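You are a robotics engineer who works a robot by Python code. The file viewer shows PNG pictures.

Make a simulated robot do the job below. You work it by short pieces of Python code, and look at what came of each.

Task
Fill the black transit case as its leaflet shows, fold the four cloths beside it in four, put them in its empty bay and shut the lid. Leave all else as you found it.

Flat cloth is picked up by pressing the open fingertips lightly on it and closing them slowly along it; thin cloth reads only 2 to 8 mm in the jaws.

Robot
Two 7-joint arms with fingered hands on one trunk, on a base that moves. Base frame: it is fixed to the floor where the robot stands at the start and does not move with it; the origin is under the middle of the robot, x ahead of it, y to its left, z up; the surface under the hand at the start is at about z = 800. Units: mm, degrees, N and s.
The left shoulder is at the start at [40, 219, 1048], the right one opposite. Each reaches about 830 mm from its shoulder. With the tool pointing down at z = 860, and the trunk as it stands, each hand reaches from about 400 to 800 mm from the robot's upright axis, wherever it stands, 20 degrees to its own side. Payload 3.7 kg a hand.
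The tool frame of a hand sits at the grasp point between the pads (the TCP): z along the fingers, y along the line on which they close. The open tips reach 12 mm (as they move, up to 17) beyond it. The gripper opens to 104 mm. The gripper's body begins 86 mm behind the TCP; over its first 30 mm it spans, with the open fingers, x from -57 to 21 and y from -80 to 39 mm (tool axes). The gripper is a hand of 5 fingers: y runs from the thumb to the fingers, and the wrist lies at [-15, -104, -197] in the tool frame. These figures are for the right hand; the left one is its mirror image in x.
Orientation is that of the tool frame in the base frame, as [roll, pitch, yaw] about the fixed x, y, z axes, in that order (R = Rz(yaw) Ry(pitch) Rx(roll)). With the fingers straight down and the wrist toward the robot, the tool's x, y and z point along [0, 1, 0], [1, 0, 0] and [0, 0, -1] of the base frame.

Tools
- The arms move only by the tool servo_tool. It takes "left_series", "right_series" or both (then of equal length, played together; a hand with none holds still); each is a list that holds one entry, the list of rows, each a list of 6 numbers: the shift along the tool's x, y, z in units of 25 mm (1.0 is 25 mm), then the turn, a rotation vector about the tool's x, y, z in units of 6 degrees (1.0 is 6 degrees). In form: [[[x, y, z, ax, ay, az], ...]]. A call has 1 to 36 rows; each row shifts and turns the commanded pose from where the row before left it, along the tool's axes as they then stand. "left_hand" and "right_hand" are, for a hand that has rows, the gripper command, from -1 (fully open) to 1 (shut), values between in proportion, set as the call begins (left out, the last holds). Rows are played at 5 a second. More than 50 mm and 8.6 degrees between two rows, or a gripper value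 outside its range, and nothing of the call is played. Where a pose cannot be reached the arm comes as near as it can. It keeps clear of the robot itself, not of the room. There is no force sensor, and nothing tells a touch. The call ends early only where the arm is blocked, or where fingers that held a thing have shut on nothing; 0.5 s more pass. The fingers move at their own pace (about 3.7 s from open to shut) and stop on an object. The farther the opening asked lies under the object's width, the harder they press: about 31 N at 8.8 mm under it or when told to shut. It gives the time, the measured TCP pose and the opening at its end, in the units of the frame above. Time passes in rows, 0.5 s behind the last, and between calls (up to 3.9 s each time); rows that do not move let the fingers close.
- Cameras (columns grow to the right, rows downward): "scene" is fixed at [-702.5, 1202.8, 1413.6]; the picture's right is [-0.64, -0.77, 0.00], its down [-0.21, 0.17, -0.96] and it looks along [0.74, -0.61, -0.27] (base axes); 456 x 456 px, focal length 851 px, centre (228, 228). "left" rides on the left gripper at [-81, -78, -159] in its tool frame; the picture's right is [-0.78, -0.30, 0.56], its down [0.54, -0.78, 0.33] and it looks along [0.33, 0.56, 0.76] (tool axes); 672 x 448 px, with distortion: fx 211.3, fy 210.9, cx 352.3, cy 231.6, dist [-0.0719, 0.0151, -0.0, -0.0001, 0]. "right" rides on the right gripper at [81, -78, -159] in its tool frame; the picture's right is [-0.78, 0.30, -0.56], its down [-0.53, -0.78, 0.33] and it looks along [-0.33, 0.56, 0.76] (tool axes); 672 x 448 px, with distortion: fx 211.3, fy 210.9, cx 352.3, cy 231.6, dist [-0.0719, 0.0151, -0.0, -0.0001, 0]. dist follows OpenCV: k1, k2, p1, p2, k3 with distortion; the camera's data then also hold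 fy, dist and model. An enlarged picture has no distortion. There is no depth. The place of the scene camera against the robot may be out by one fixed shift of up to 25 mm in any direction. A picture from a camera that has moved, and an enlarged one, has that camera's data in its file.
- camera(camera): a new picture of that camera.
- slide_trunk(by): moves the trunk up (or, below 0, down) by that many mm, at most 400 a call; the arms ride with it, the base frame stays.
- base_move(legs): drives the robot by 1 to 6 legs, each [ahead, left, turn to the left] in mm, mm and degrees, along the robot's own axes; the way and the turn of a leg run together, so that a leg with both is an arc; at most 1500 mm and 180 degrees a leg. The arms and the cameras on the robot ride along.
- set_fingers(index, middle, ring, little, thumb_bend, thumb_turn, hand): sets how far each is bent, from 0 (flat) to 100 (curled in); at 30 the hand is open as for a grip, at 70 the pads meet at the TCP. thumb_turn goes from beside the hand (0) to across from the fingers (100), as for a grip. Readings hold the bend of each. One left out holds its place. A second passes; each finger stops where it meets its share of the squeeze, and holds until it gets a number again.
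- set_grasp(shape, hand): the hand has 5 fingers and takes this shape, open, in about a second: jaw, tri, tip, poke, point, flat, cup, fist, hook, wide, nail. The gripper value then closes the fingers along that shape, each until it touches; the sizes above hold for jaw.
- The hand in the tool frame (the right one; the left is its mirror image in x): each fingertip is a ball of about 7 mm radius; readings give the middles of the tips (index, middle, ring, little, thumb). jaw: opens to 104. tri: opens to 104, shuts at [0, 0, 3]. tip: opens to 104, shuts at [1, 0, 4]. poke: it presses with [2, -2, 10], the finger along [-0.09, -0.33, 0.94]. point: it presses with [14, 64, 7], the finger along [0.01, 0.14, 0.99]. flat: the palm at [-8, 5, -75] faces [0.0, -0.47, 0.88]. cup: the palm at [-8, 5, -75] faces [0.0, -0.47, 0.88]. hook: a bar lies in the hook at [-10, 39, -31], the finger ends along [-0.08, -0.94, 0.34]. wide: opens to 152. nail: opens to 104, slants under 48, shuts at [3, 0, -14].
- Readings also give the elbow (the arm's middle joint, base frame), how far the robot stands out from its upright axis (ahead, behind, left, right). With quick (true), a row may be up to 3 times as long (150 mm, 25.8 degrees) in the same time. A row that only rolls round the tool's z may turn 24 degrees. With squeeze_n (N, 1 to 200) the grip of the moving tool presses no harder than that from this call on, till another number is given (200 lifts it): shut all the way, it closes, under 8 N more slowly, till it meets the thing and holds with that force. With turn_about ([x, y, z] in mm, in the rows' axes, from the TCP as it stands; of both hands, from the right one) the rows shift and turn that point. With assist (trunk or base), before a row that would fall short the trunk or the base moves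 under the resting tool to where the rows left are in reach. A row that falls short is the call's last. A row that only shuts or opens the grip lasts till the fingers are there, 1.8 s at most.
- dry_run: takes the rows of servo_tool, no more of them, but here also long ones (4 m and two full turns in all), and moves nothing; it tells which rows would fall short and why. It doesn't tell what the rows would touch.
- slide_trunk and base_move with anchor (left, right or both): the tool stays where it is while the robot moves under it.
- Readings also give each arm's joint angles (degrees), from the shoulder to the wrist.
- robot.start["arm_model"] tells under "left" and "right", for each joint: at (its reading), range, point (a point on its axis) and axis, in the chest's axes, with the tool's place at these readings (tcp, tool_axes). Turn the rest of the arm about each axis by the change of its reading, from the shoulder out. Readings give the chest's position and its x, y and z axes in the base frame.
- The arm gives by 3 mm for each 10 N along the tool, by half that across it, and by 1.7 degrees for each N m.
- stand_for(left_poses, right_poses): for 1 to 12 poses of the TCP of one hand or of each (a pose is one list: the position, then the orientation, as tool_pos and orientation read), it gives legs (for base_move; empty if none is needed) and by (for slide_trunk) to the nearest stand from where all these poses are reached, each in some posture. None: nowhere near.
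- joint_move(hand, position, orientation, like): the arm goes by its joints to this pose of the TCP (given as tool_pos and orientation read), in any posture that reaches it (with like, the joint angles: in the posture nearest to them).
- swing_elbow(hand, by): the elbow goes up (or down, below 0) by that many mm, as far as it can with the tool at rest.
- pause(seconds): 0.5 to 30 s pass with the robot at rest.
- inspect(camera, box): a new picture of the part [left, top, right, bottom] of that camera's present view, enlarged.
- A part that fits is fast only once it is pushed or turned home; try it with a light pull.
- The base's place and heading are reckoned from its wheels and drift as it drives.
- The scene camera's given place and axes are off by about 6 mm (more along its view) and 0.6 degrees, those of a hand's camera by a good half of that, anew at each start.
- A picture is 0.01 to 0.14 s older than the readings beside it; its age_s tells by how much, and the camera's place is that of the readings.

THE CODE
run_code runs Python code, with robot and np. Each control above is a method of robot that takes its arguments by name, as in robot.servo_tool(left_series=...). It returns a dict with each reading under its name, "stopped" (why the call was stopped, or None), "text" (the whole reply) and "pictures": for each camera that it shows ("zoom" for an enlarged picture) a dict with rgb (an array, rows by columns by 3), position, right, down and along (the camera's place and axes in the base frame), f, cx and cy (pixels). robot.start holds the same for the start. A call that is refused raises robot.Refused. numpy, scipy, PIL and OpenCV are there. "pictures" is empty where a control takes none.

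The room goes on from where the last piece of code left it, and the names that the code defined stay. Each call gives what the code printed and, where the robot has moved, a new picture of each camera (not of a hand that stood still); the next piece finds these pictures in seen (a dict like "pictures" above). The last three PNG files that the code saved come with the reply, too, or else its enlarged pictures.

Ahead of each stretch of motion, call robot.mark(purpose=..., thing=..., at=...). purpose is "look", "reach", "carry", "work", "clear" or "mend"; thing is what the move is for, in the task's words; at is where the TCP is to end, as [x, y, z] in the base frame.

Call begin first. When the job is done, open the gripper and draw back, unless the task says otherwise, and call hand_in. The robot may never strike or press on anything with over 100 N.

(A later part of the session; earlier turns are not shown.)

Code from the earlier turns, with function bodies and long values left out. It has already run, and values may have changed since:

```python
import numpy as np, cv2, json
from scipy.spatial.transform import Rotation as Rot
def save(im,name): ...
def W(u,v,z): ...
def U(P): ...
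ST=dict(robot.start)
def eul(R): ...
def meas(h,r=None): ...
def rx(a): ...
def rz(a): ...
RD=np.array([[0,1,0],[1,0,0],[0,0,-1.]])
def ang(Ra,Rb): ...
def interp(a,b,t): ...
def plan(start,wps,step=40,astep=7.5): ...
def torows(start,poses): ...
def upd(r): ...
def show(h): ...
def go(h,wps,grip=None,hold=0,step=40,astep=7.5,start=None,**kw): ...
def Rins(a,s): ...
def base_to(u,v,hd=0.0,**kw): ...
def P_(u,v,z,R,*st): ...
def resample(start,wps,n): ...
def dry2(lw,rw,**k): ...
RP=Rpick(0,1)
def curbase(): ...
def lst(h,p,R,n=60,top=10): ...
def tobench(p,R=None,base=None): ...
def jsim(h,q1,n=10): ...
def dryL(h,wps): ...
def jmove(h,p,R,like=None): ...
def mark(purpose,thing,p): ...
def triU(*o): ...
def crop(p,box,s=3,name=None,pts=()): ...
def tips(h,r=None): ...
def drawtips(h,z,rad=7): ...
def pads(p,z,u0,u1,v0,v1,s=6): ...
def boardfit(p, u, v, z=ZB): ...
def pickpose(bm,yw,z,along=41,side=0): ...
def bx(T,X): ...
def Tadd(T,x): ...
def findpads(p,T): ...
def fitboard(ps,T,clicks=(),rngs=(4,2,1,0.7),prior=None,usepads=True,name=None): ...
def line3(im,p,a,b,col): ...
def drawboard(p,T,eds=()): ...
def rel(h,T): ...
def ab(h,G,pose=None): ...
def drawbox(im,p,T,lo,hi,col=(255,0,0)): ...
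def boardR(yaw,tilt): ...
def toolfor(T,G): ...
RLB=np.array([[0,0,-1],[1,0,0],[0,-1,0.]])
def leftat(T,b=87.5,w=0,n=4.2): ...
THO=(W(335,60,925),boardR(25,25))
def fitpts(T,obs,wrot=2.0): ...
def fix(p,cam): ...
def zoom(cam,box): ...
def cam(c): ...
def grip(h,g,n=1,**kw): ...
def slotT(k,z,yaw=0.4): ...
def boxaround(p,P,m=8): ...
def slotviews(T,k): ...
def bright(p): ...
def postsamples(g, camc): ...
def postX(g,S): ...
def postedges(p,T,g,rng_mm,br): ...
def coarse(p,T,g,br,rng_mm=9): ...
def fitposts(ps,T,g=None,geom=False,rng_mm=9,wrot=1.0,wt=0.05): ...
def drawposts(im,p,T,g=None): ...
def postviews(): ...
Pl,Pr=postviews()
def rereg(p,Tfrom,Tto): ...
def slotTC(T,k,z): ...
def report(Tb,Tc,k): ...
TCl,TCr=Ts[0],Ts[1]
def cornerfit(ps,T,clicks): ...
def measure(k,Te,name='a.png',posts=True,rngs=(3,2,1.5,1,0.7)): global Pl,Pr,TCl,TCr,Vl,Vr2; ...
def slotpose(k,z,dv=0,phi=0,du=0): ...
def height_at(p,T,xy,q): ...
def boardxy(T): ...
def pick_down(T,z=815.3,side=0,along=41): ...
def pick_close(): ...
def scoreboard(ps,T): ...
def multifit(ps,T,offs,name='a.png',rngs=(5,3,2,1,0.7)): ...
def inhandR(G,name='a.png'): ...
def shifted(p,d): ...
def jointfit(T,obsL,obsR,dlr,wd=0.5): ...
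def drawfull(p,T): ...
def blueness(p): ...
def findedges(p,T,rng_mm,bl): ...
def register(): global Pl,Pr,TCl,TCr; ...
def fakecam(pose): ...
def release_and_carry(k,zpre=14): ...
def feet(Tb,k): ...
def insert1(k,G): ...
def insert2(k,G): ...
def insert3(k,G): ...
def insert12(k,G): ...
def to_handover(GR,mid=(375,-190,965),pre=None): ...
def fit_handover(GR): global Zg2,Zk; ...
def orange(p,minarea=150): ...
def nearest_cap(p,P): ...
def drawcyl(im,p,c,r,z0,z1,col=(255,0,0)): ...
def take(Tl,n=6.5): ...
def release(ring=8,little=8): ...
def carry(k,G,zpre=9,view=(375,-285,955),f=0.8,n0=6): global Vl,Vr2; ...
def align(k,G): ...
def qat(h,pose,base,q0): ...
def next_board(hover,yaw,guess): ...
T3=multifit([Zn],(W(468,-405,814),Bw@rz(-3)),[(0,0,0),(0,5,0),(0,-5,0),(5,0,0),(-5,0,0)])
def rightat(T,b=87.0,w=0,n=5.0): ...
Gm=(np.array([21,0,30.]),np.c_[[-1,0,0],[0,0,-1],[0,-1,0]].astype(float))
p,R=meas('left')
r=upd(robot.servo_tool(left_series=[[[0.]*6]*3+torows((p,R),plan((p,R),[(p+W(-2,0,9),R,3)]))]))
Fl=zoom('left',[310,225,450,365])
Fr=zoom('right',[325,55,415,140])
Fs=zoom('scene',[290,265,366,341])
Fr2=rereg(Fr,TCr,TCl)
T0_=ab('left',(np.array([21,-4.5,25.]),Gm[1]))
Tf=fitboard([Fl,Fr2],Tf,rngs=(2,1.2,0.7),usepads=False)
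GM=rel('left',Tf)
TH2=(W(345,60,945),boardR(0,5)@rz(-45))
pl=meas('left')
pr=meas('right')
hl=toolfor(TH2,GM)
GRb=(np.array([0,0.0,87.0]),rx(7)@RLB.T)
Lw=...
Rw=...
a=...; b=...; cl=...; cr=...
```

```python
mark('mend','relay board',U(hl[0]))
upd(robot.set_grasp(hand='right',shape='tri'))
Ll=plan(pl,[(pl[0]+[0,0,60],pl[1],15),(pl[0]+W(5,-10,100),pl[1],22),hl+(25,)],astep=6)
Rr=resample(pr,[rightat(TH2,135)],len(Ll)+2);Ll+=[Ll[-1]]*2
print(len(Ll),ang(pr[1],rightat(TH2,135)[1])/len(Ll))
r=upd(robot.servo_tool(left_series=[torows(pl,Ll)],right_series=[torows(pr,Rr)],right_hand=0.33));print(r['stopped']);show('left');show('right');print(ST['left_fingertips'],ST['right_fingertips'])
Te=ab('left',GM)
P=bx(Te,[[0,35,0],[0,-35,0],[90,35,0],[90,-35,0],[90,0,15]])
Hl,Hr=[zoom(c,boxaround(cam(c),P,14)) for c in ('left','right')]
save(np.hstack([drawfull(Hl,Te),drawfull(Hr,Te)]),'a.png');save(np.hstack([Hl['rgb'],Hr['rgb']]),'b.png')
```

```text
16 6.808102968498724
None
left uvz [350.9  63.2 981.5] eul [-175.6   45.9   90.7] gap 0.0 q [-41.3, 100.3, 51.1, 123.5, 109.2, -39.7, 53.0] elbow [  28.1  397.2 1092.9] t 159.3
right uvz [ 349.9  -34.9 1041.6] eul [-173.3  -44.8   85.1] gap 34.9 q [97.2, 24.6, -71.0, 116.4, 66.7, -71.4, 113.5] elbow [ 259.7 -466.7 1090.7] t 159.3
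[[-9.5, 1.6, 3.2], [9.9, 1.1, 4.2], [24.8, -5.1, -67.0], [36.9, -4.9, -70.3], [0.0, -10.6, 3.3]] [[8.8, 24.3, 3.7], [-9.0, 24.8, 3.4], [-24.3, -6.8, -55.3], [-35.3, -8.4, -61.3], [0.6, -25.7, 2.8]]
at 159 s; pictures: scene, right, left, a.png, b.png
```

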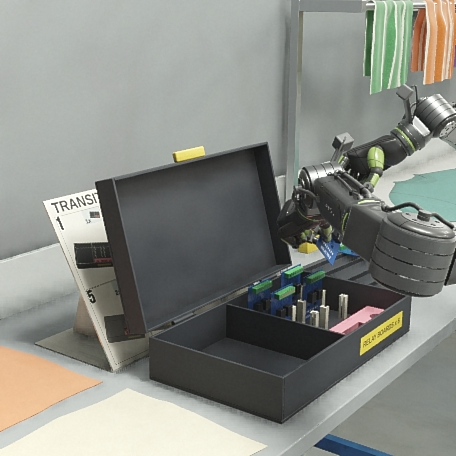

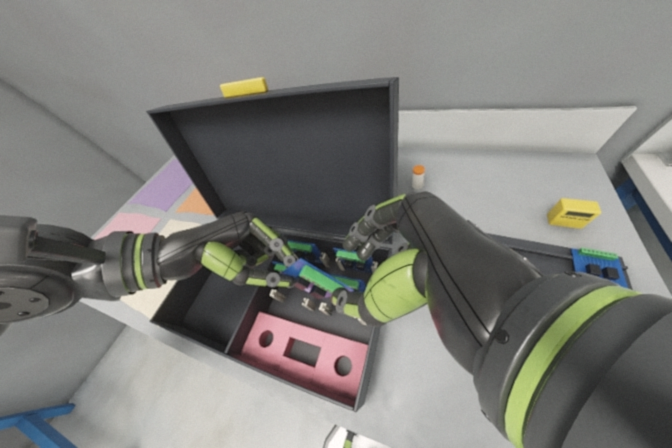

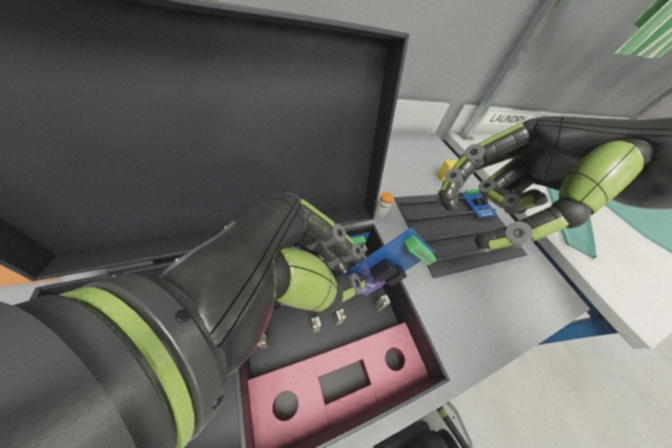

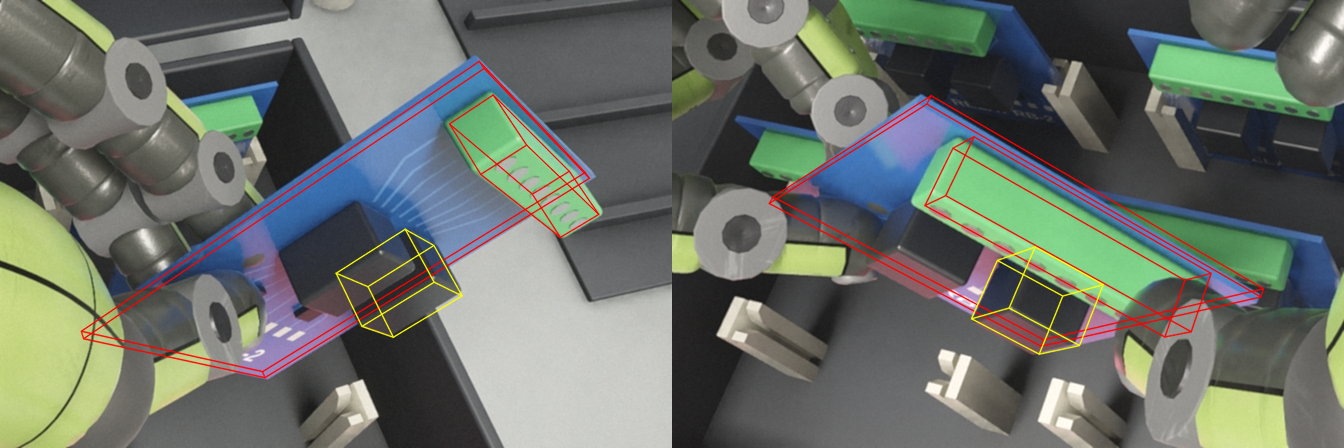

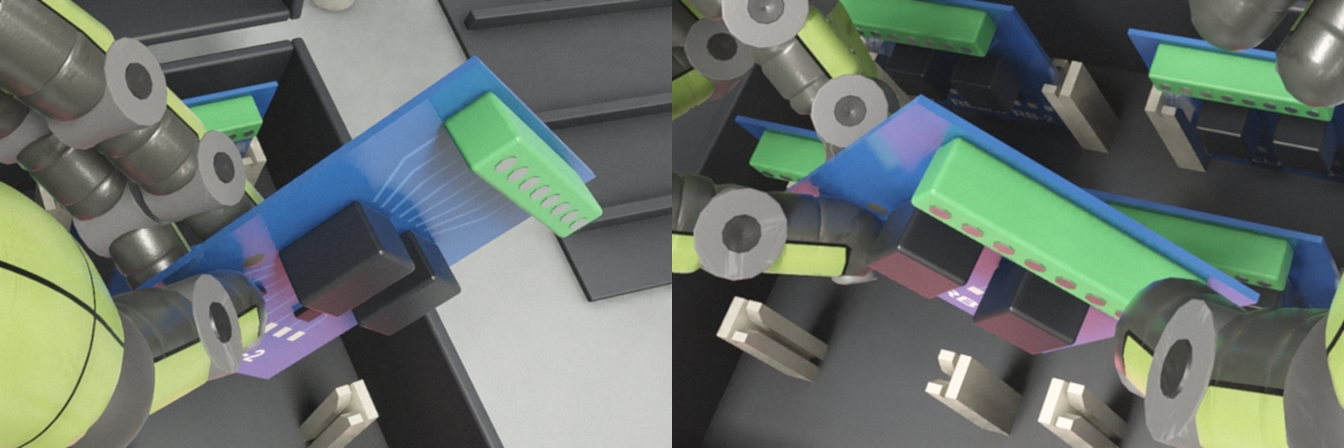

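```python
register()
Hl2=rereg(Hl,TCl,TCr)
Tr=fitpts(Te,[(Hr,[90,35,-1.6],(921-672,95)),(Hr,[90,-35,-1.6],(1259-672,295)),(Hl2,[90,35,-1.6],(474,57)),(Hl2,[90,-35,-1.6],(595,176)),(Hl2,[0,-35,0],(268,379))],wrot=0.3)
Tr=fitboard([Hl2,Hr],Tr,rngs=(1.5,1,0.7),usepads=False)
save(np.hstack([drawfull(Hl2,Tr),drawfull(Hr,Tr)]),'c.png')
tg=rightat(Tr,86.8,0,3.8);mark('mend','relay board',U(tg[0]))
go('right',[rightat(Tr,108,0,3.8)+(15,),tg+(10,)],astep=5,squeeze_n=9)
Hr=zoom('right',[280,215,400,330]);Hl=zoom('left',[380,190,500,290]);save(np.hstack([Hl['rgb'],Hr['rgb']]),'a.png')
D=TCr[1]@TCl[1].T;print([(Tr[1].T@(t-Tr[0])).round(1) for t in tips('right')[[0,1,4]]])
```

```text
posts: n 31 origin [390.9  75.7 850.1] eul [-0.2 -0.2  0.7]
med 0.04
posts: n 52 origin [390.4  73.1 849.3] eul [-0.6 -0.3  0.6]
med 0.05
res [-0.4  1.7 -0.3  3.7 -0.4 -2.  -2.5 -3.8  0.6 -0.2] d [-0.8 -1.8  0.6 -1.7  0.2 -1.3]
fit: pads 0 edges [51, 39] med res 0.1 origin [342.9  60.2 946.4] eul [ 81.2 -45.7 -84.6]
right uvz [ 344.3   -0.6 1008.3] eul [-170.8  -43.8   82.5] gap 34.9 q [95.0, 18.3, -74.4, 114.7, 61.5, -72.3, 118.7] elbow [ 272.5 -432.7 1078.9] t 160.8
  err [-0.5 -0.5 -0.7] 0.6
[array([ 82.9,   7.7, -20.1]), array([ 83.1, -10.1, -20.5]), array([84. , -0.1, 29.9])]
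at 161 s; pictures: scene, right, c.png, a.png
```

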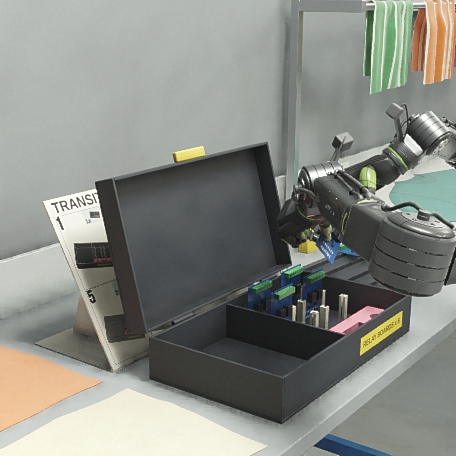

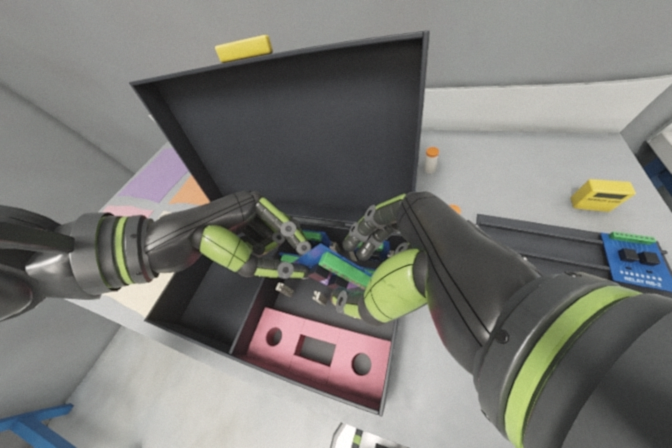

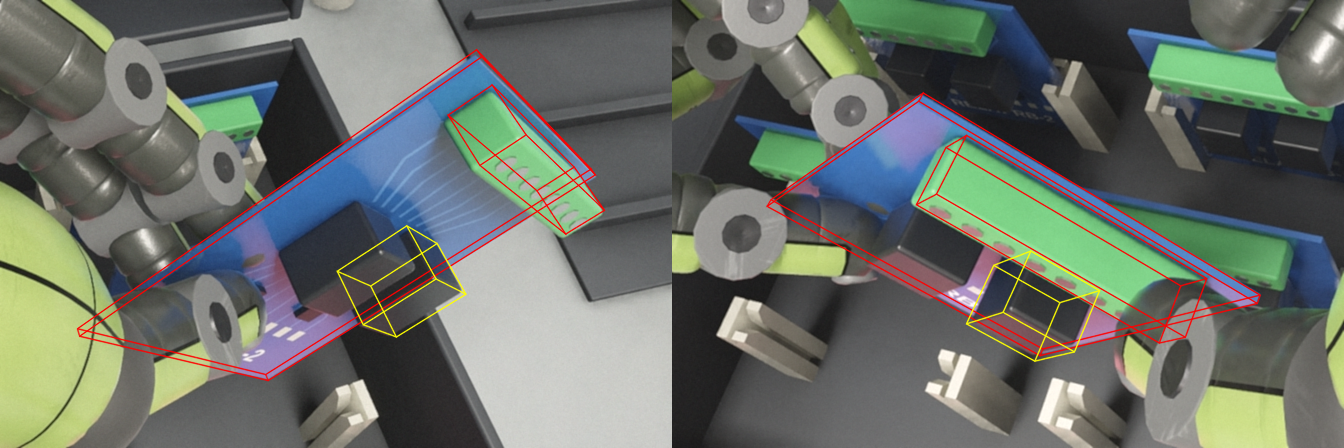

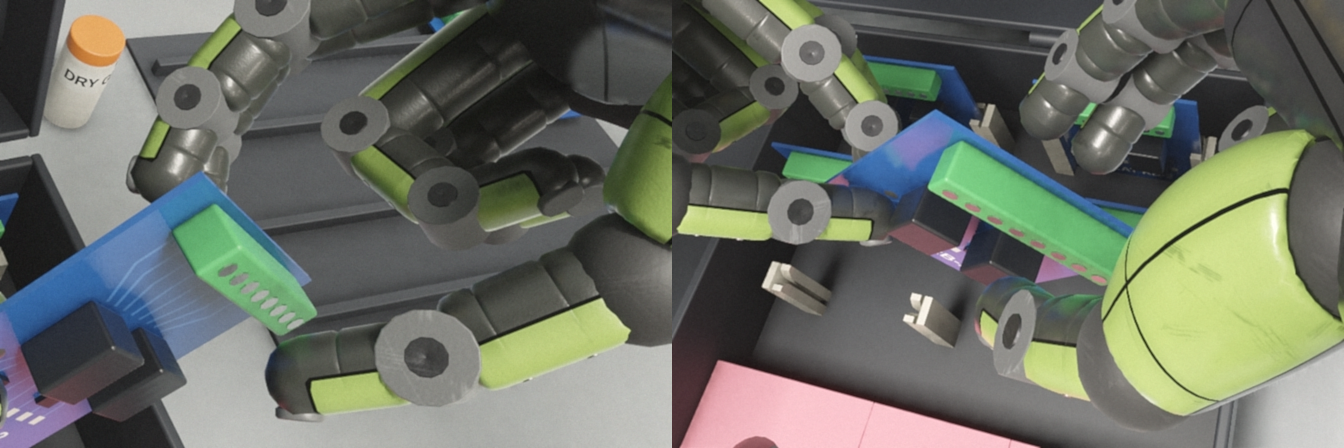

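```python
grip('right',1,squeeze_n=9)
upd(robot.set_fingers(hand='right',index=72,middle=72,thumb_bend=73));print(ST['right_fingertips'],ST['right_bend'],ST['right_finger_gap'],ST['left_fingertips'])
Hr=zoom('right',[280,215,400,330]);Hl=zoom('left',[340,190,470,310]);save(np.hstack([Hl['rgb'],Hr['rgb']]),'a.png')
```

```text
None gap 7.1 [[8.9, 9.7, 4.6], [-8.1, 7.7, 3.5], [-25.2, -7.2, -60.3], [-36.5, -7.5, -65.2], [-0.9, -13.6, 2.5]]
[[7.1, 9.4, 3.9], [-9.2, 9.4, 5.0], [-25.0, -8.2, -62.4], [-36.2, -6.1, -67.5], [-1.2, -14.9, 4.8]] [69.0, 68.0, 99.0, 100.0, 69.0, 100.0] 9.9 [[-7.6, 2.5, 4.8], [8.7, 1.1, 3.9], [24.8, -5.1, -67.0], [36.9, -4.9, -70.3], [0.0, -10.6, 3.3]]
at 164 s; pictures: scene, right, a.png
```

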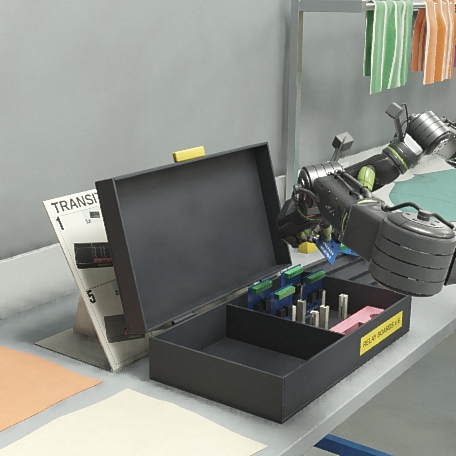

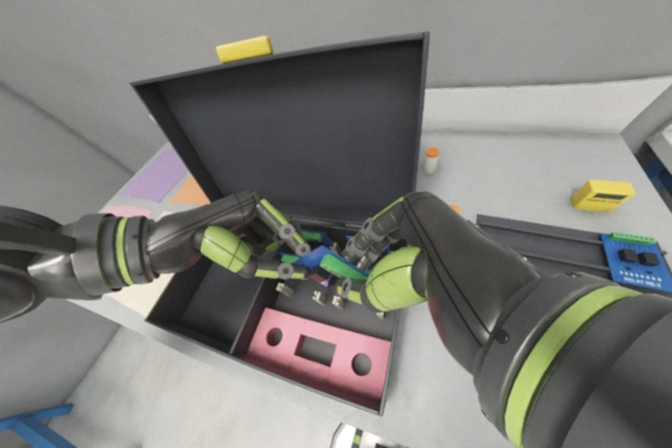

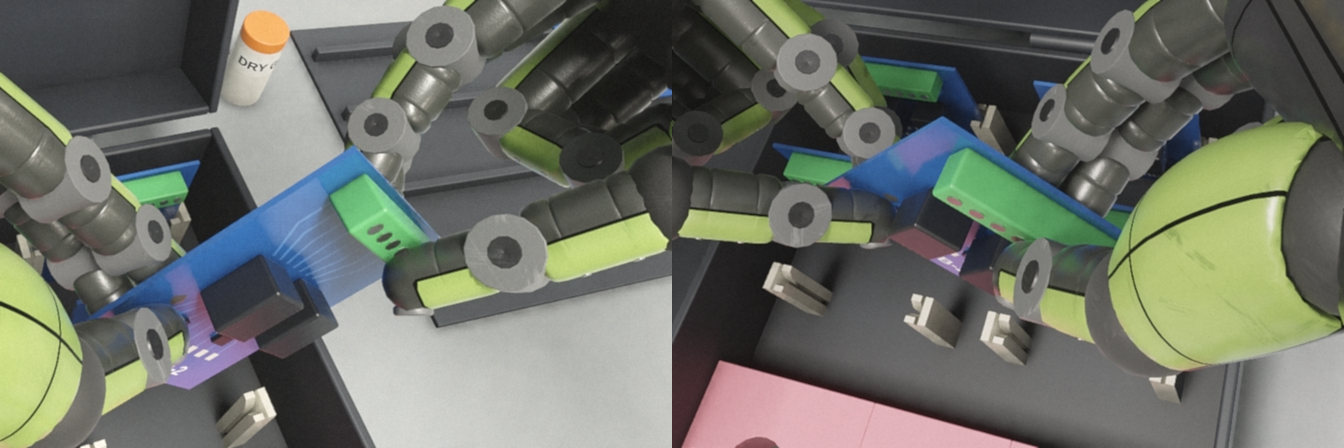

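```python
grip('left',0.33)
print(ST['right_fingertips'],ST['right_finger_gap'])
Hr=zoom('right',[280,225,390,320]);Hl=zoom('left',[340,210,460,310]);Hl2=rereg(Hl,TCl,TCr)
Tr2=multifit([Hl2,Hr],Tr,[(0,0,0),(0,0,3),(0,0,-3)],rngs=(4,3,2,1,0.7))
GRb=rel('right',Tr2);print(GRb[0],eul(GRb[1]@RLB));print([(Tr2[1].T@(t-Tr2[0])).round(1) for t in tips('right')[[0,1,4]]])
```

```text
None gap 35.8 [[-7.8, 23.9, 3.3], [9.5, 23.9, 3.5], [25.1, -7.1, -55.0], [36.1, -8.2, -62.1], [-0.3, -25.7, 2.6]]
[[6.6, 8.6, 4.1], [-9.2, 9.4, 5.0], [-25.0, -8.2, -62.4], [-36.2, -6.1, -67.5], [-1.7, -14.3, 4.1]] 9.9
score 103
fit: pads 10 edges [41, 44] med res 0.11 origin [346.3  61.4 946.3] eul [ 87.5 -45.7 -90.2]
[ 1.3  8.1 87.4] [-4.1  0.1 -2.7]
[array([83.1,  5.5, -6.8]), array([ 82.2, -10.3,  -6.7]), array([84.8, -1.7, 16.4])]
at 166 s; pictures: scene, left, a.png
```

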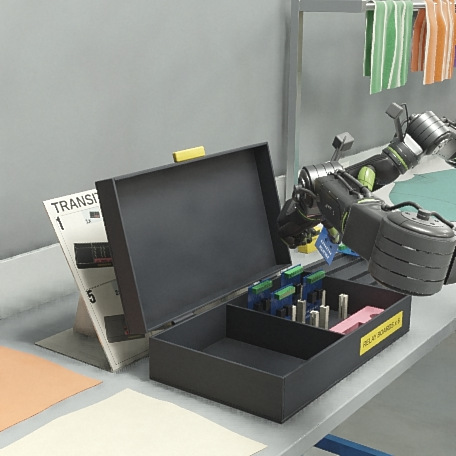

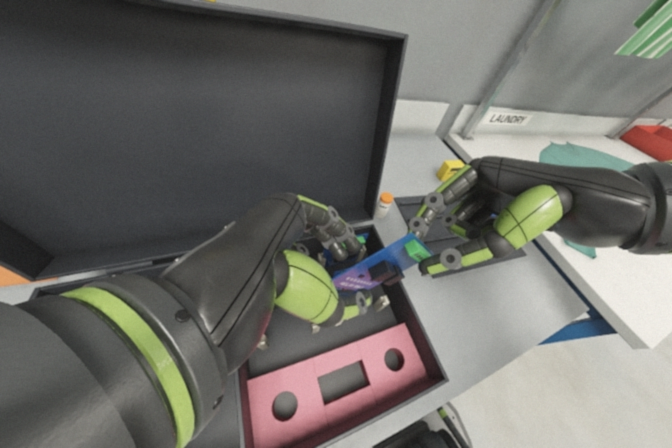

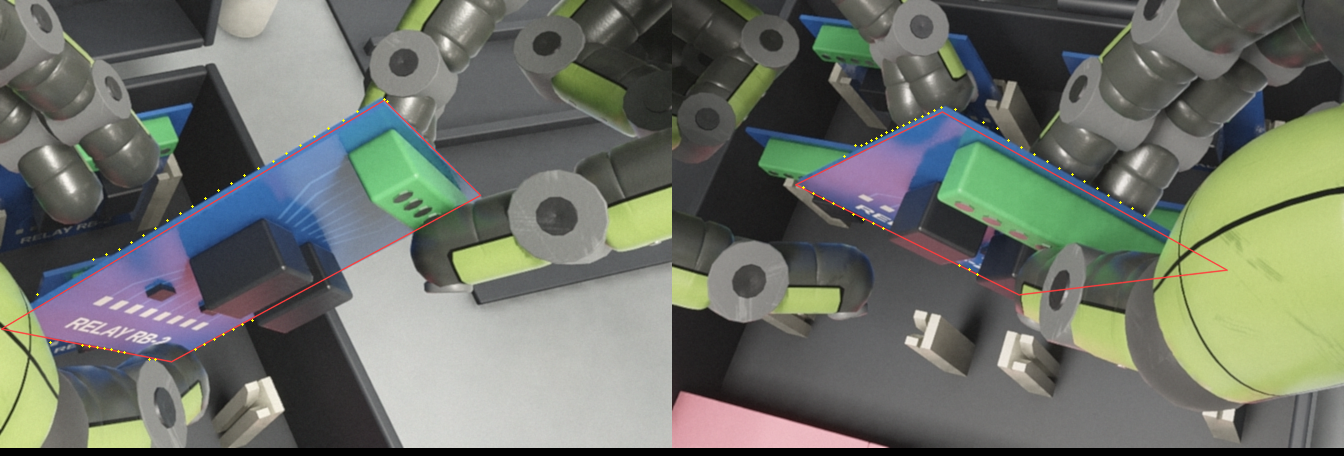

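```python
K=(2,1)
def slotposeR(k,z,dv=0,phi=0):
    S=slotTC(TCr,k,z);return (S[0]+TCr[1]@[0,dv,0],S[1]@rz(phi))
def measureR(k,Te,offs=((0,0,0),)):
    register();Vl,Vr=slotviews(Te,k);Vl2=rereg(Vl,TCl,TCr)
    Tb=multifit([Vl2,Vr],Te,offs,rngs=(3,2,1.5,1,0.7));report(Tb,TCr,k)
    G=rel('right',Tb);print('in right',G[0],eul(G[1]@RLB),ST['right_fingertips'],ST['right_finger_gap'])
    S=slotTC(TCr,k,0);return G,[(bx(Tb,X)-S[0])@TCr[1]-[0,X[1],0] for X in ([0,35,0],[0,-35,0])]
pl=meas('left');pr=meas('right')
Ll=plan(pl,[(pl[0]+pl[1]@[0,0,-55],pl[1],14),(W(300,215,1025),pl[1],35)])
b=toolfor(slotposeR(K,10,-1,3),GRb)
Rr=[pr]*5+plan(pr,[toolfor(slotposeR(K,62,-1,3),GRb)+(20,),b+(12,)],astep=6)
Ll+=[Ll[-1]]*(len(Rr)-len(Ll))
mark('carry','relay board',U(b[0]))
A=dict(left_series=[torows(pl,Ll)],right_series=[torows(pr,Rr)]);t=robot.dry_run(**A)['text'].split('\n')[0];print(t)
if 'every row' in t:
    r=upd(robot.servo_tool(**A));print(r['stopped']);show('left');show('right')
    GRb,F=measureR(K,ab('right',GRb),[(0,0,0),(0,0,3),(0,0,-3),(0,3,0),(0,-3,0)])
    save(np.hstack([drawposts(Pl['rgb'].copy(),Pl,TCl),drawposts(Pr['rgb'].copy(),Pr,TCr)]),'b.png')
```

```text
every row is in reach
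None
left uvz [ 299.1  214.7 1024.4] eul [-175.4   45.9   91. ] gap 35.8 q [-34.7, 79.9, 64.2, 110.0, 120.5, -73.8, 31.6] elbow [ -43.7  403.6 1010.9] t 170.5
right uvz [339.5  22.2 947.3] eul [-176.6    4.2   88.1] gap 9.8 q [111.0, -10.9, -90.2, 85.1, 77.9, -95.4, 95.1] elbow [ 255.  -271.9 1157. ] t 170.5
posts: n 81 origin [392.2  76.3 849.8] eul [-0.2 -0.2  0.8]
med 0.04
posts: n 45 origin [389.9  73.2 850.8] eul [-0.5 -0.3  0.8]
med 0.06
score 127
fit: pads 5 edges [62, 55] med res 0.05 origin [342.4  19.7 859.6] eul [-104.1  -87.8  105.2]
foot L [0.5 1.1 7.5] foot R [0.8 1.1 9.5] top [ 0.2  3.6 98.5]
in right [ 4.   8.3 87.3] [-4.2  1.9 -3.1] [[5.8, 6.8, 4.8], [-9.2, 9.4, 5.0], [-25.0, -8.2, -62.4], [-36.2, -6.1, -67.5], [-1.7, -14.3, 4.1]] 9.8
at 171 s; pictures: scene, right, left, a.png, b.png
```

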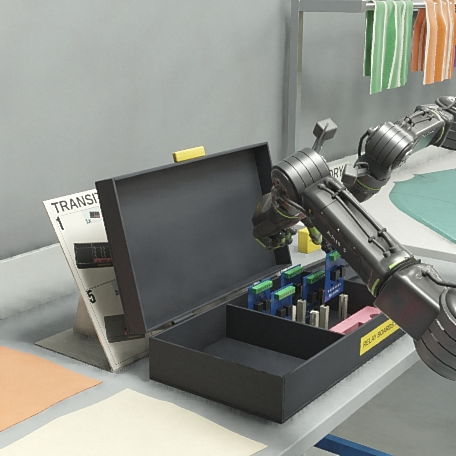

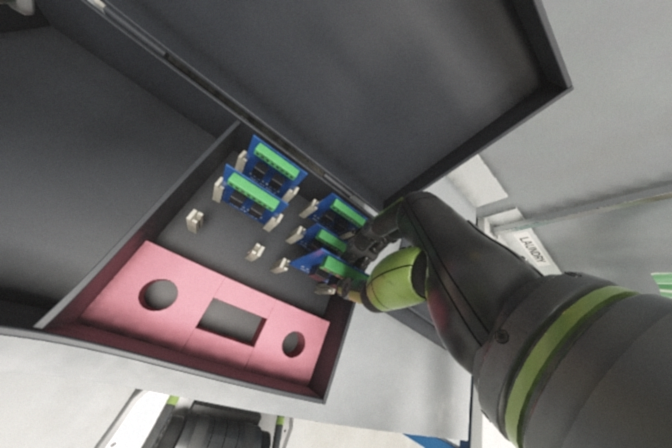

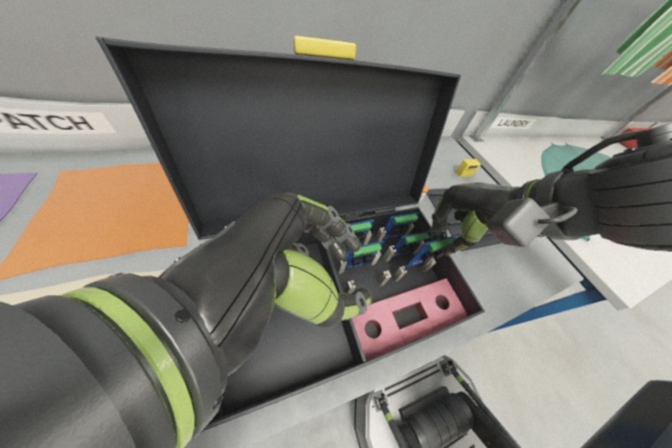

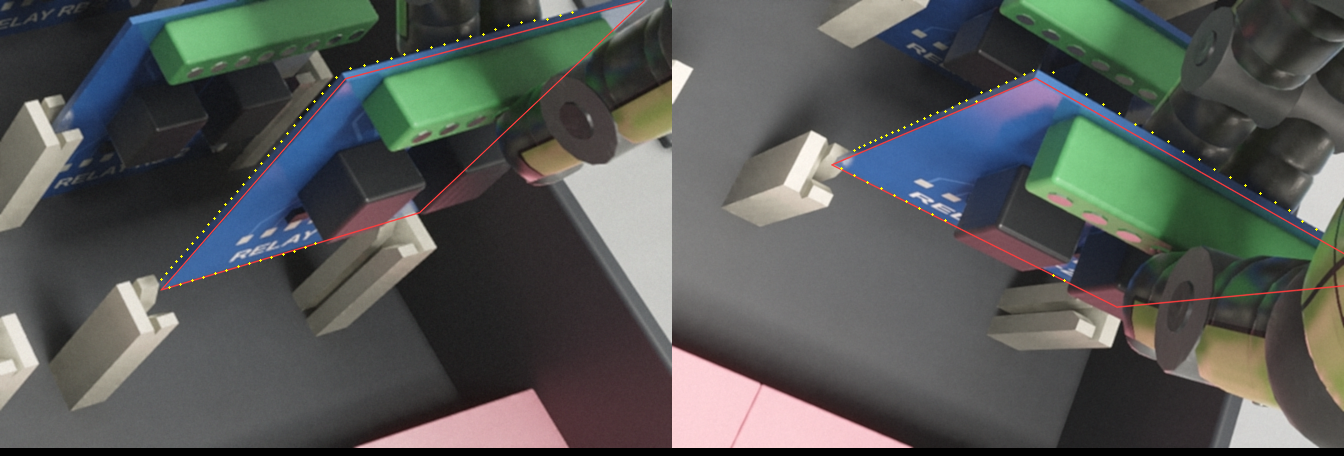

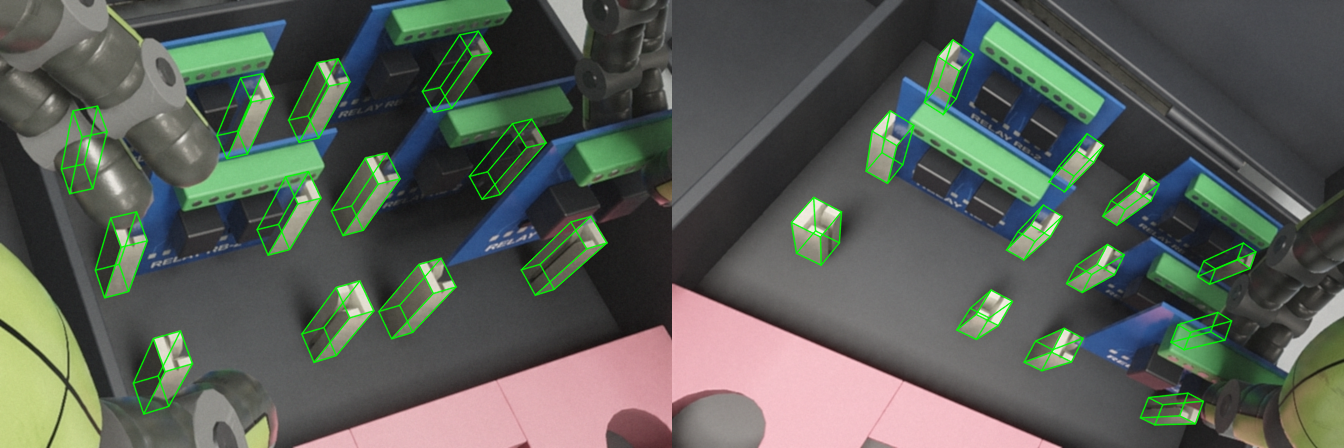

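```python
mark('work','relay board',U(toolfor(slotposeR(K,-46),GRb)[0]))
go('right',[toolfor(slotposeR(K,3.2,-1,3),GRb)+(4,)],astep=2)
GRb,(L,R_)=measureR(K,ab('right',GRb))
ok=abs(L[0])<1.8 and abs(R_[0])<1.8 and abs(L[1]+1)<1.5;print(ok)
if ok:
    G=GRb
    go('right',[toolfor(slotposeR(K,-0.3,-0.9,3),G)+(3,),toolfor(slotposeR(K,-0.8,0.7,3),G),toolfor(slotposeR(K,-5,0.7,2),G)+(2.2,),toolfor(slotposeR(K,-12,0.2,0),G)+(3.5,)],astep=2)
    GRb,(L,R_)=measureR(K,ab('right',GRb))
    ok=abs(L[0])<1.3 and abs(R_[0])<1.3 and abs(R_[1])<1.4 and L[2]<-8 and R_[2]<-8;print(ok)
if ok:
    go('right',[toolfor(slotposeR(K,-39),GRb)+(9,),toolfor(slotposeR(K,-47.5),GRb)+(4.3,)],astep=2)
    Te=ab('right',GRb);G,F=measureR(K,(Te[0]+[0,0,1],Te[1]))
```

```text
right uvz [339.6  22.5 941.8] eul [-176.5    5.    87.6] gap 9.8 q [110.6, -11.6, -90.8, 84.4, 77.9, -95.8, 95.2] elbow [ 254.7 -267.7 1155.3] t 171.2
  err [ 0.4  0.3 -0.1] 0.6
posts: n 72 origin [392.2  76.3 849.7] eul [-0.3 -0.2  0.8]
med 0.05
posts: n 48 origin [389.8  73.5 850.7] eul [-0.5 -0.5  0.8]
med 0.06
score 121
fit: pads 5 edges [59, 53] med res 0.14 origin [342.2  19.4 854.7] eul [-101.3  -87.2  102.2]
foot L [0.5 0.5 2.6] foot R [0.6 0.6 5.2] top [ 0.4  3.9 93.9]
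in right [ 4.6  8.  86.7] [-4.3  2.1 -3.4] [[5.8, 6.8, 4.8], [-9.2, 9.4, 5.0], [-25.0, -8.2, -62.4], [-36.2, -6.1, -67.5], [-1.7, -14.3, 4.1]] 9.8
False
at 171 s; pictures: scene, right, a.png
```

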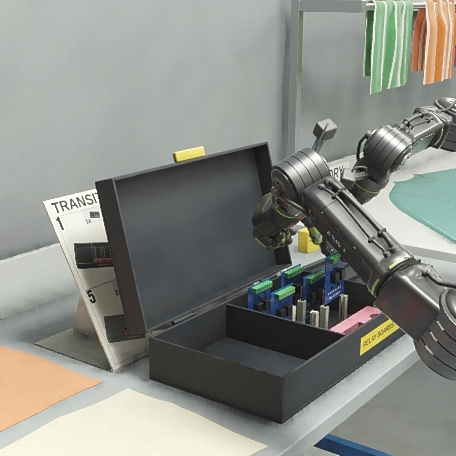

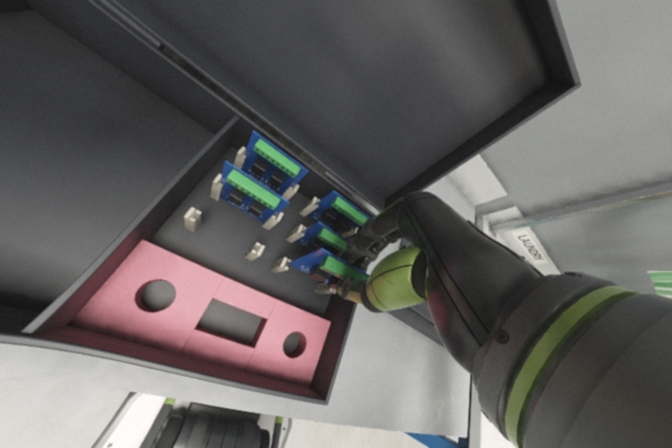

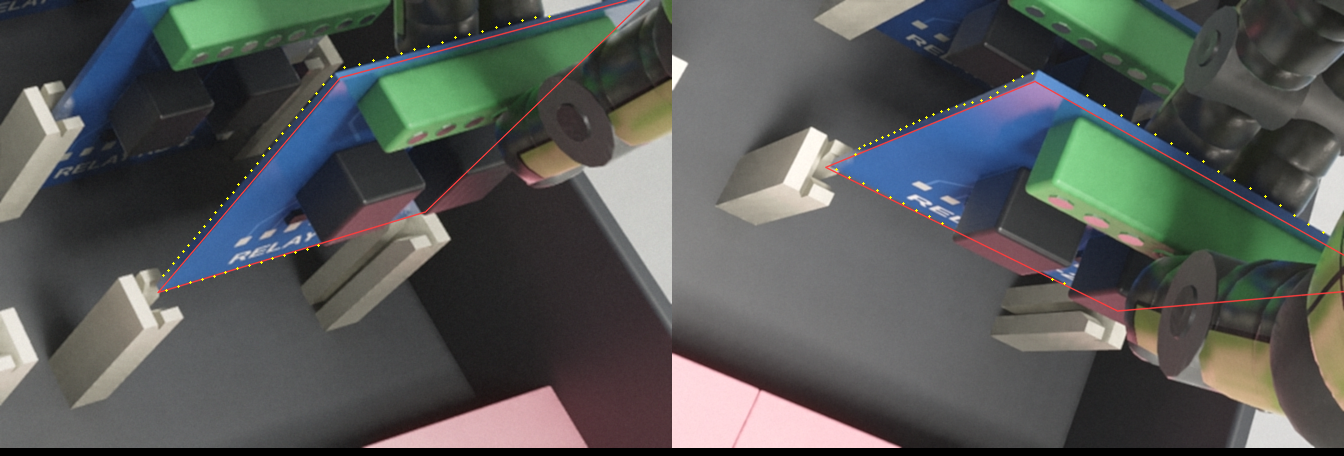

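```python
G=GRb
go('right',[toolfor(slotposeR(K,2.8,-1.3,3),G),toolfor(slotposeR(K,-0.5,-1.2,3),G)+(2,),toolfor(slotposeR(K,-1.0,0.6,3),G),toolfor(slotposeR(K,-5,0.6,2),G)+(2.2,),toolfor(slotposeR(K,-12,0.2,0),G)+(3.5,)],astep=2)
GRb,(L,R_)=measureR(K,ab('right',GRb))
ok=abs(L[0])<1.3 and abs(R_[0])<1.3 and abs(R_[1])<1.5 and L[2]<-8 and R_[2]<-8;print(ok)
if ok:
    go('right',[toolfor(slotposeR(K,-39),GRb)+(9,),toolfor(slotposeR(K,-47.5),GRb)+(4.3,)],astep=2)
    Te=ab('right',GRb);G,F=measureR(K,(Te[0]+[0,0,1],Te[1]))
```

```text
right uvz [339.5  18.3 926.5] eul [-176.4    3.2   87.6] gap 9.8 q [109.4, -9.9, -92.3, 87.8, 76.7, -93.2, 98.1] elbow [ 259.7 -277.2 1149.1] t 173.4
  err [ 0.1 -0.4  0.6] 0.4
posts: n 80 origin [392.1  76.4 849.8] eul [-0.2 -0.2  0.9]
med 0.05
posts: n 47 origin [389.8  73.5 850.3] eul [-0.3 -0.2  0.9]
med 0.06
score 114
fit: pads 5 edges [59, 47] med res 0.07 origin [342.   18.6 838.7] eul [-175.6  -89.7  176.2]
foot L [  0.3  -0.1 -11.5] foot R [  0.   -0.1 -11.8] top [-0.  -0.4 78.3]
in right [ 5.3  8.  87.3] [-4.1  3.  -3.3] [[5.8, 6.8, 4.8], [-9.2, 9.4, 5.0], [-25.0, -8.2, -62.4], [-36.2, -6.1, -67.5], [-1.7, -14.3, 4.1]] 9.8
True
right uvz [339.8  18.6 892.4] eul [-176.5    3.3   87.6] gap 9.7 q [103.7, -10.1, -93.2, 88.9, 71.2, -93.8, 99.7] elbow [ 267.3 -275.9 1119.1] t 174.8
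  err [0.1 0.1 1.7] 0.3
posts: n 75 origin [392.1  76.2 849.8] eul [-0.3 -0.2  0.8]
med 0.05
posts: n 38 origin [389.5  73.8 850.4] eul [-0.4 -0.3  0.9]
med 0.05
score 86
fit: pads 1 edges [46, 41] med res 0.05 origin [341.9  18.7 805.9] eul [-109.4  -89.5  110.1]
foot L [  0.2  -0.1 -44.7] foot R [ -0.   -0.1 -44.6] top [ 0.3  0.1 45.3]
in right [ 5.1  7.4 86.1] [-3.9  2.6 -3.3] [[5.8, 6.8, 4.8], [-9.2, 9.4, 5.0], [-25.0, -8.2, -62.4], [-36.2, -6.1, -67.5], [-1.7, -14.3, 4.1]] 9.7
at 175 s; pictures: scene, right, a.png
```

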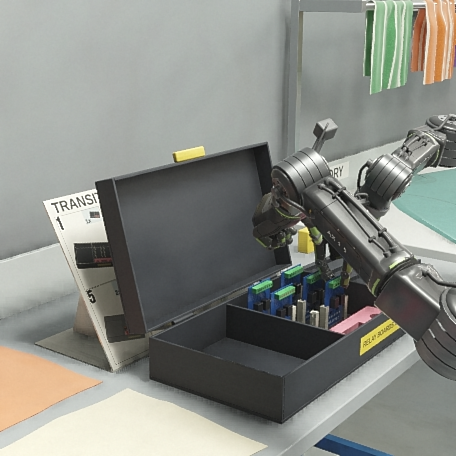

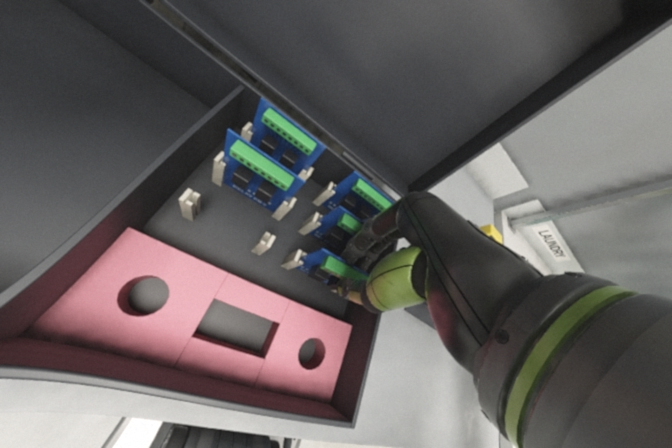

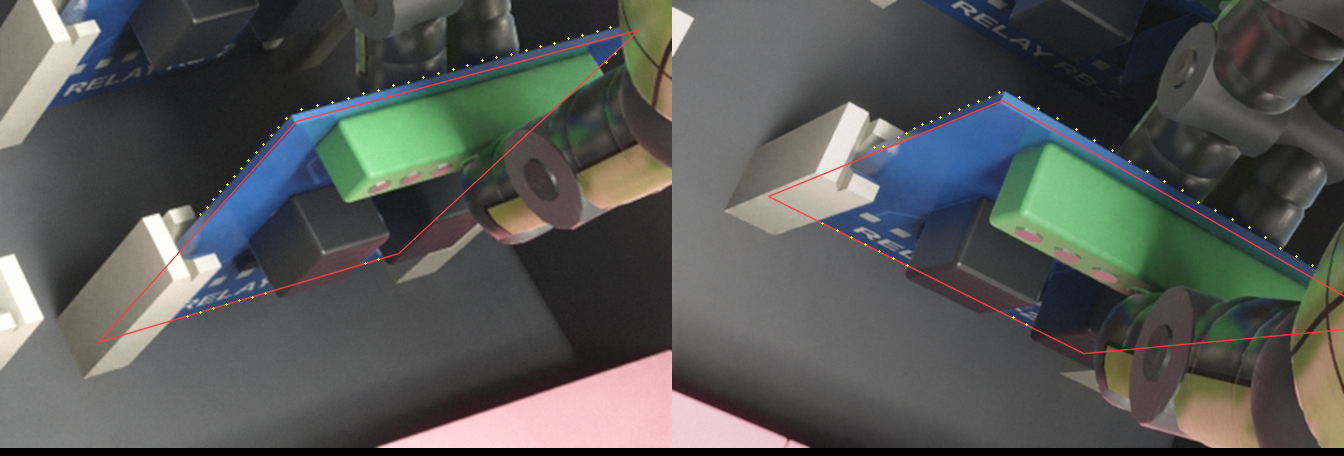

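```python
mark('clear','relay board',(335,0,960))
upd(robot.set_fingers(hand='right',index=62,middle=62,thumb_bend=62));print(ST['right_fingertips'])
p,R=meas('right')
go('right',[(p+[0,0,22],R,11),(p+W(0,-15,65),R,22)])
mark('reach','relay board',(508,-403,815))
upd(robot.set_fingers(hand='right',index=37,middle=37,ring=8,little=8,thumb_bend=41,thumb_turn=97))
pl=meas('left');pr=meas('right');tgt=P_(507,-403,875,rz(-3.8)@RP)
Rr=plan(pr,[(W(400,-230,975),interp(pr,tgt,0.6)[1]),tgt],step=38,astep=7)
Ll=[pl]*4+resample(pl,[leftat(THO,132)],len(Rr)-4)
A=dict(left_series=[torows(pl,Ll)],right_series=[torows(pr,Rr)]);t=robot.dry_run(**A)['text'].split('\n')[0];print(t,len(Rr))
if 'every row' in t:
    r=upd(robot.servo_tool(**A));print(r['stopped']);show('left');show('right');print(ST['right_fingertips'],ST['left_fingertips'])
    Zr=zoom('right',[250,215,420,365]);T3=multifit([Zr],T3,[(0,0,0),(0,4,0),(0,-4,0)])
```

```text
[[6.3, 16.9, 3.4], [-9.7, 16.0, 2.9], [-25.0, -8.2, -62.4], [-36.2, -6.1, -67.5], [-1.5, -19.9, 4.3]]
right uvz [339.7   3.4 955.7] eul [-176.4    3.2   87.6] gap 21.1 q [112.2, -7.0, -89.9, 89.2, 79.2, -95.0, 96.2] elbow [ 256.9 -292.8 1165. ] t 177.6
  err [ 0.  -0.6 -0.5] 0.1
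every row is in reach 14
None
left uvz [ 382.3   82.4 1047.1] eul [-155.     0.   114.9] gap 35.8 q [-40.3, 139.5, 60.3, 92.1, 114.6, -90.4, 68.0] elbow [ 140.9  280.2 1234.1] t 183.0
right uvz [ 507.4 -403.   873.6] eul [-179.9   -0.3  176.3] gap 80.9 q [85.6, 38.8, -73.1, 49.7, 114.0, -89.3, -74.4] elbow [ 225.3 -535.2 1034. ] t 183.0
[[5.7, 50.1, 4.1], [-10.5, 50.1, 4.1], [-27.3, 23.9, -15.8], [-39.9, 18.7, -27.1], [4.8, -46.6, 3.1]] [[-9.4, 24.8, 3.7], [9.5, 23.9, 3.5], [25.1, -7.1, -55.0], [36.1, -8.2, -62.1], [-0.3, -25.7, 2.6]]
score 87
fit: pads 8 edges [73] med res 0.07 origin [ 465.3 -401.4  814.4] eul [ 0.3 -0.2 -3.6]
at 183 s; pictures: scene, right, left, a.png
```

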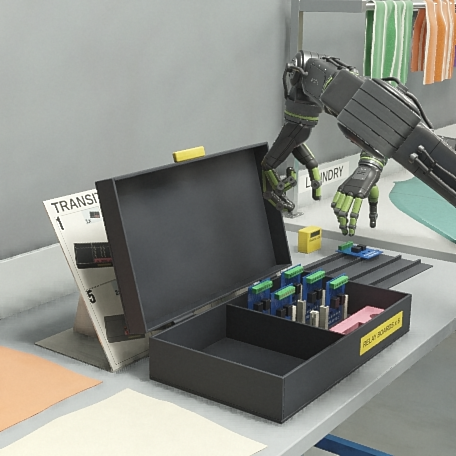

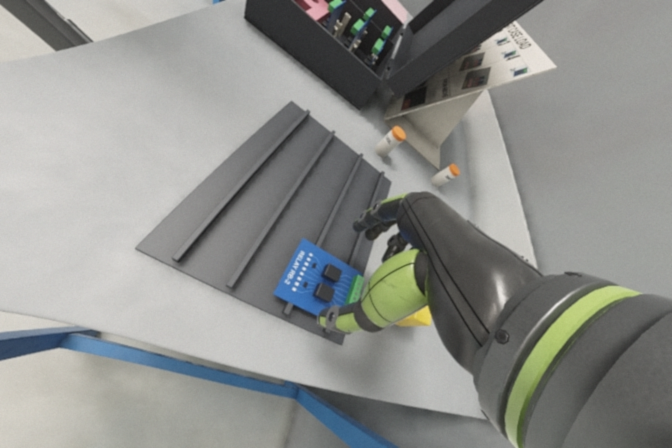

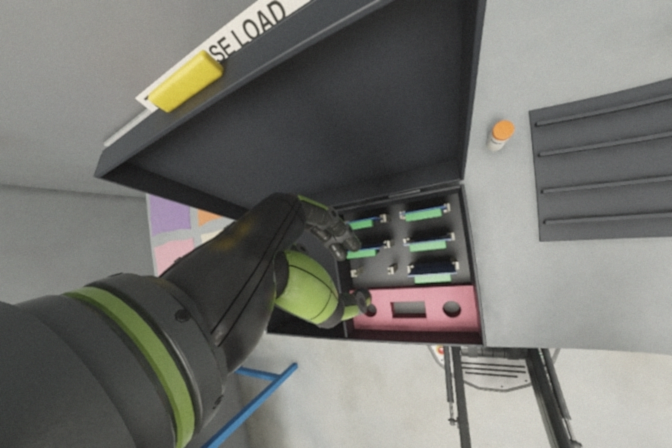

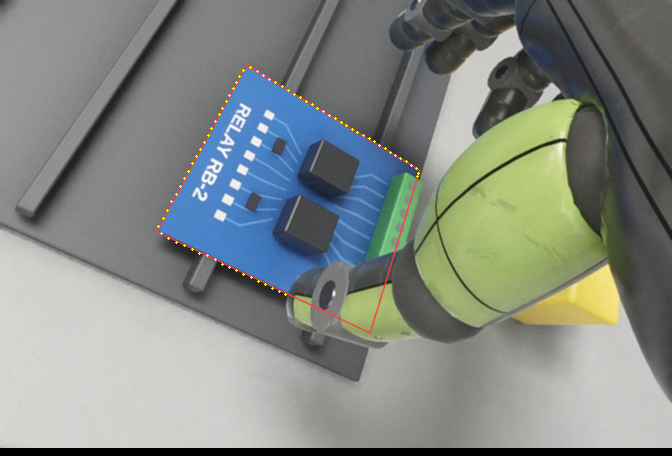

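```python
print(ST['right_bend'])
upd(robot.set_fingers(hand='right',ring=8,little=8));print(ST['right_fingertips'],ST['right_bend'])
```

```text
[37.0, 37.0, 65.0, 71.0, 41.0, 96.0]
[[5.7, 50.1, 4.1], [-10.5, 50.1, 4.1], [-28.3, 50.8, -10.4], [-43.1, 37.6, -24.3], [4.8, -46.6, 3.1]] [37.0, 37.0, 39.0, 51.0, 39.0, 96.0]
at 185 s; pictures: scene
```

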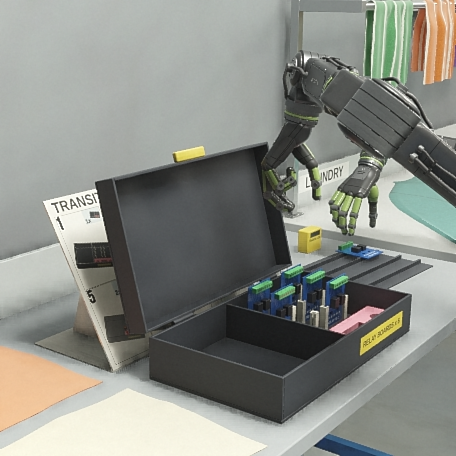

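```python
pick_down(T3,z=815.7,along=42,side=1.0)
print(ST['right_fingertips'])
GR0=(np.array([43,1.5,-2.0]),Rot.from_euler('xyz',[-171,0,-179.5],degrees=True).as_matrix())
Tg,GR=pick_close()
```

```text
right uvz [ 506.9 -403.1  815.3] eul [179.8   0.  176.3] gap 81.1 q [80.1, 39.3, -74.9, 50.2, 114.8, -83.5, -78.5] elbow [ 220.5 -537.2 1009. ] t 186.6
  err [-0.3 -0.1 -0.4] 0.2
[[5.7, 50.1, 4.1], [-10.5, 50.1, 4.1], [-28.3, 64.1, -8.6], [-45.8, 49.1, -22.8], [4.8, -46.6, 3.1]]
score 74
fit: pads 8 edges [58] med res 0.05 origin [ 467.4 -393.7  814.3] eul [-0.3  0.4 -4.6]
in right [40.   6.7  1.2] [ 179.5   -0.4 -179.1] [[7.1, 44.6, 5.4], [-11.2, 44.2, 3.7], [-30.3, 74.3, -9.1], [-47.4, 56.9, -23.5], [1.3, -34.3, 4.4]] 64.5
at 188 s; pictures: scene, right, a.png
```

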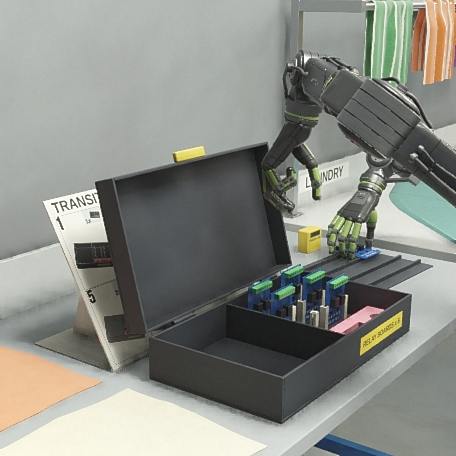

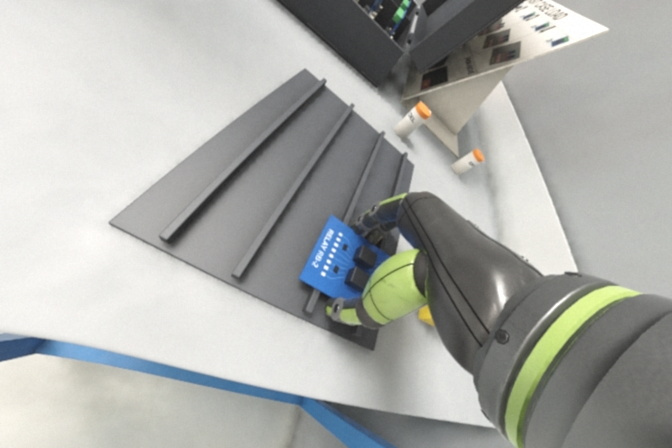

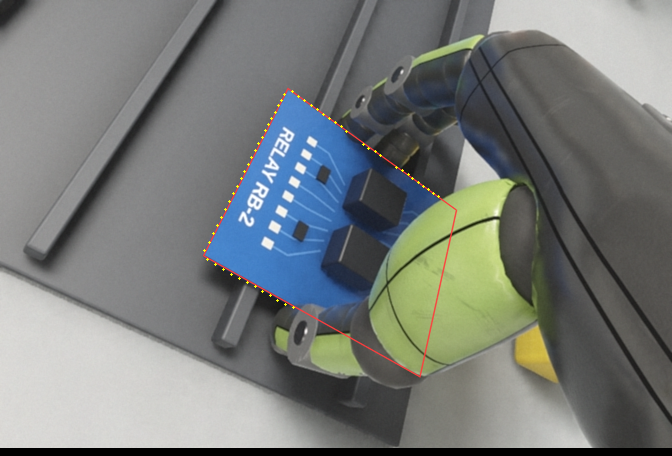

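```python
p,R=meas('right');mark('carry','relay board',U(toolfor(THO,GR)[0]))
go('right',[(p+[0,0,22],R,9)])
Tg,GR2=inhandR(GR,name='c.png')
if np.linalg.norm(GR2[0]-GR[0])<8:
    GR=GR2;Tl=to_handover(GR,mid=(400,-200,972),pre='skip')
```

```text
right uvz [ 506.7 -402.7  837.4] eul [179.8   0.  176.3] gap 64.7 q [82.1, 39.5, -74.1, 50.7, 114.5, -85.5, -76.8] elbow [ 221.5 -537.6 1018. ] t 188.8
  err [-0.2  0.1  0. ] 0.0
score 74
fit: pads 8 edges [58] med res 0.05 origin [ 467.3 -394.3  837.6] eul [-0.8  3.2 -4.1]
in right [39.8  5.9 -0.2] [ 179.    -3.2 -179.5] [[7.1, 44.6, 5.4], [-12.1, 44.0, 3.4], [-30.3, 74.3, -9.1], [-47.6, 59.2, -24.3], [2.1, -36.1, 4.0]] 64.7
right uvz [349.6  60.1 960.9] eul [-179.5   68.  -153.3] gap 35.8 q [80.0, 12.0, -80.2, 116.0, 31.9, -46.5, -21.8] elbow [ 277.2 -397.9  994.9] t 193.4
  err [-1.5 -1.2 -1. ] 0.3
posts: n 72 origin [391.4  78.  850.1] eul [-1.2  0.8  0.5]
med 0.14
posts: n 19 origin [390.5  76.9 854.9] eul [ 1.4 -0.8  0.9]
med 0.13
score 1
fit: pads 0 edges [1] med res 0.0 origin [336.6  63.4 920.7] eul [ -5.2 -66.2  28.2]
[[7.3, 33.9, 6.4], [-11.1, 30.7, 3.2], [-30.8, 88.7, -14.7], [-50.5, 70.9, -30.4], [5.4, -17.2, 1.9]]
at 193 s; pictures: scene, right, c.png, a.png
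```

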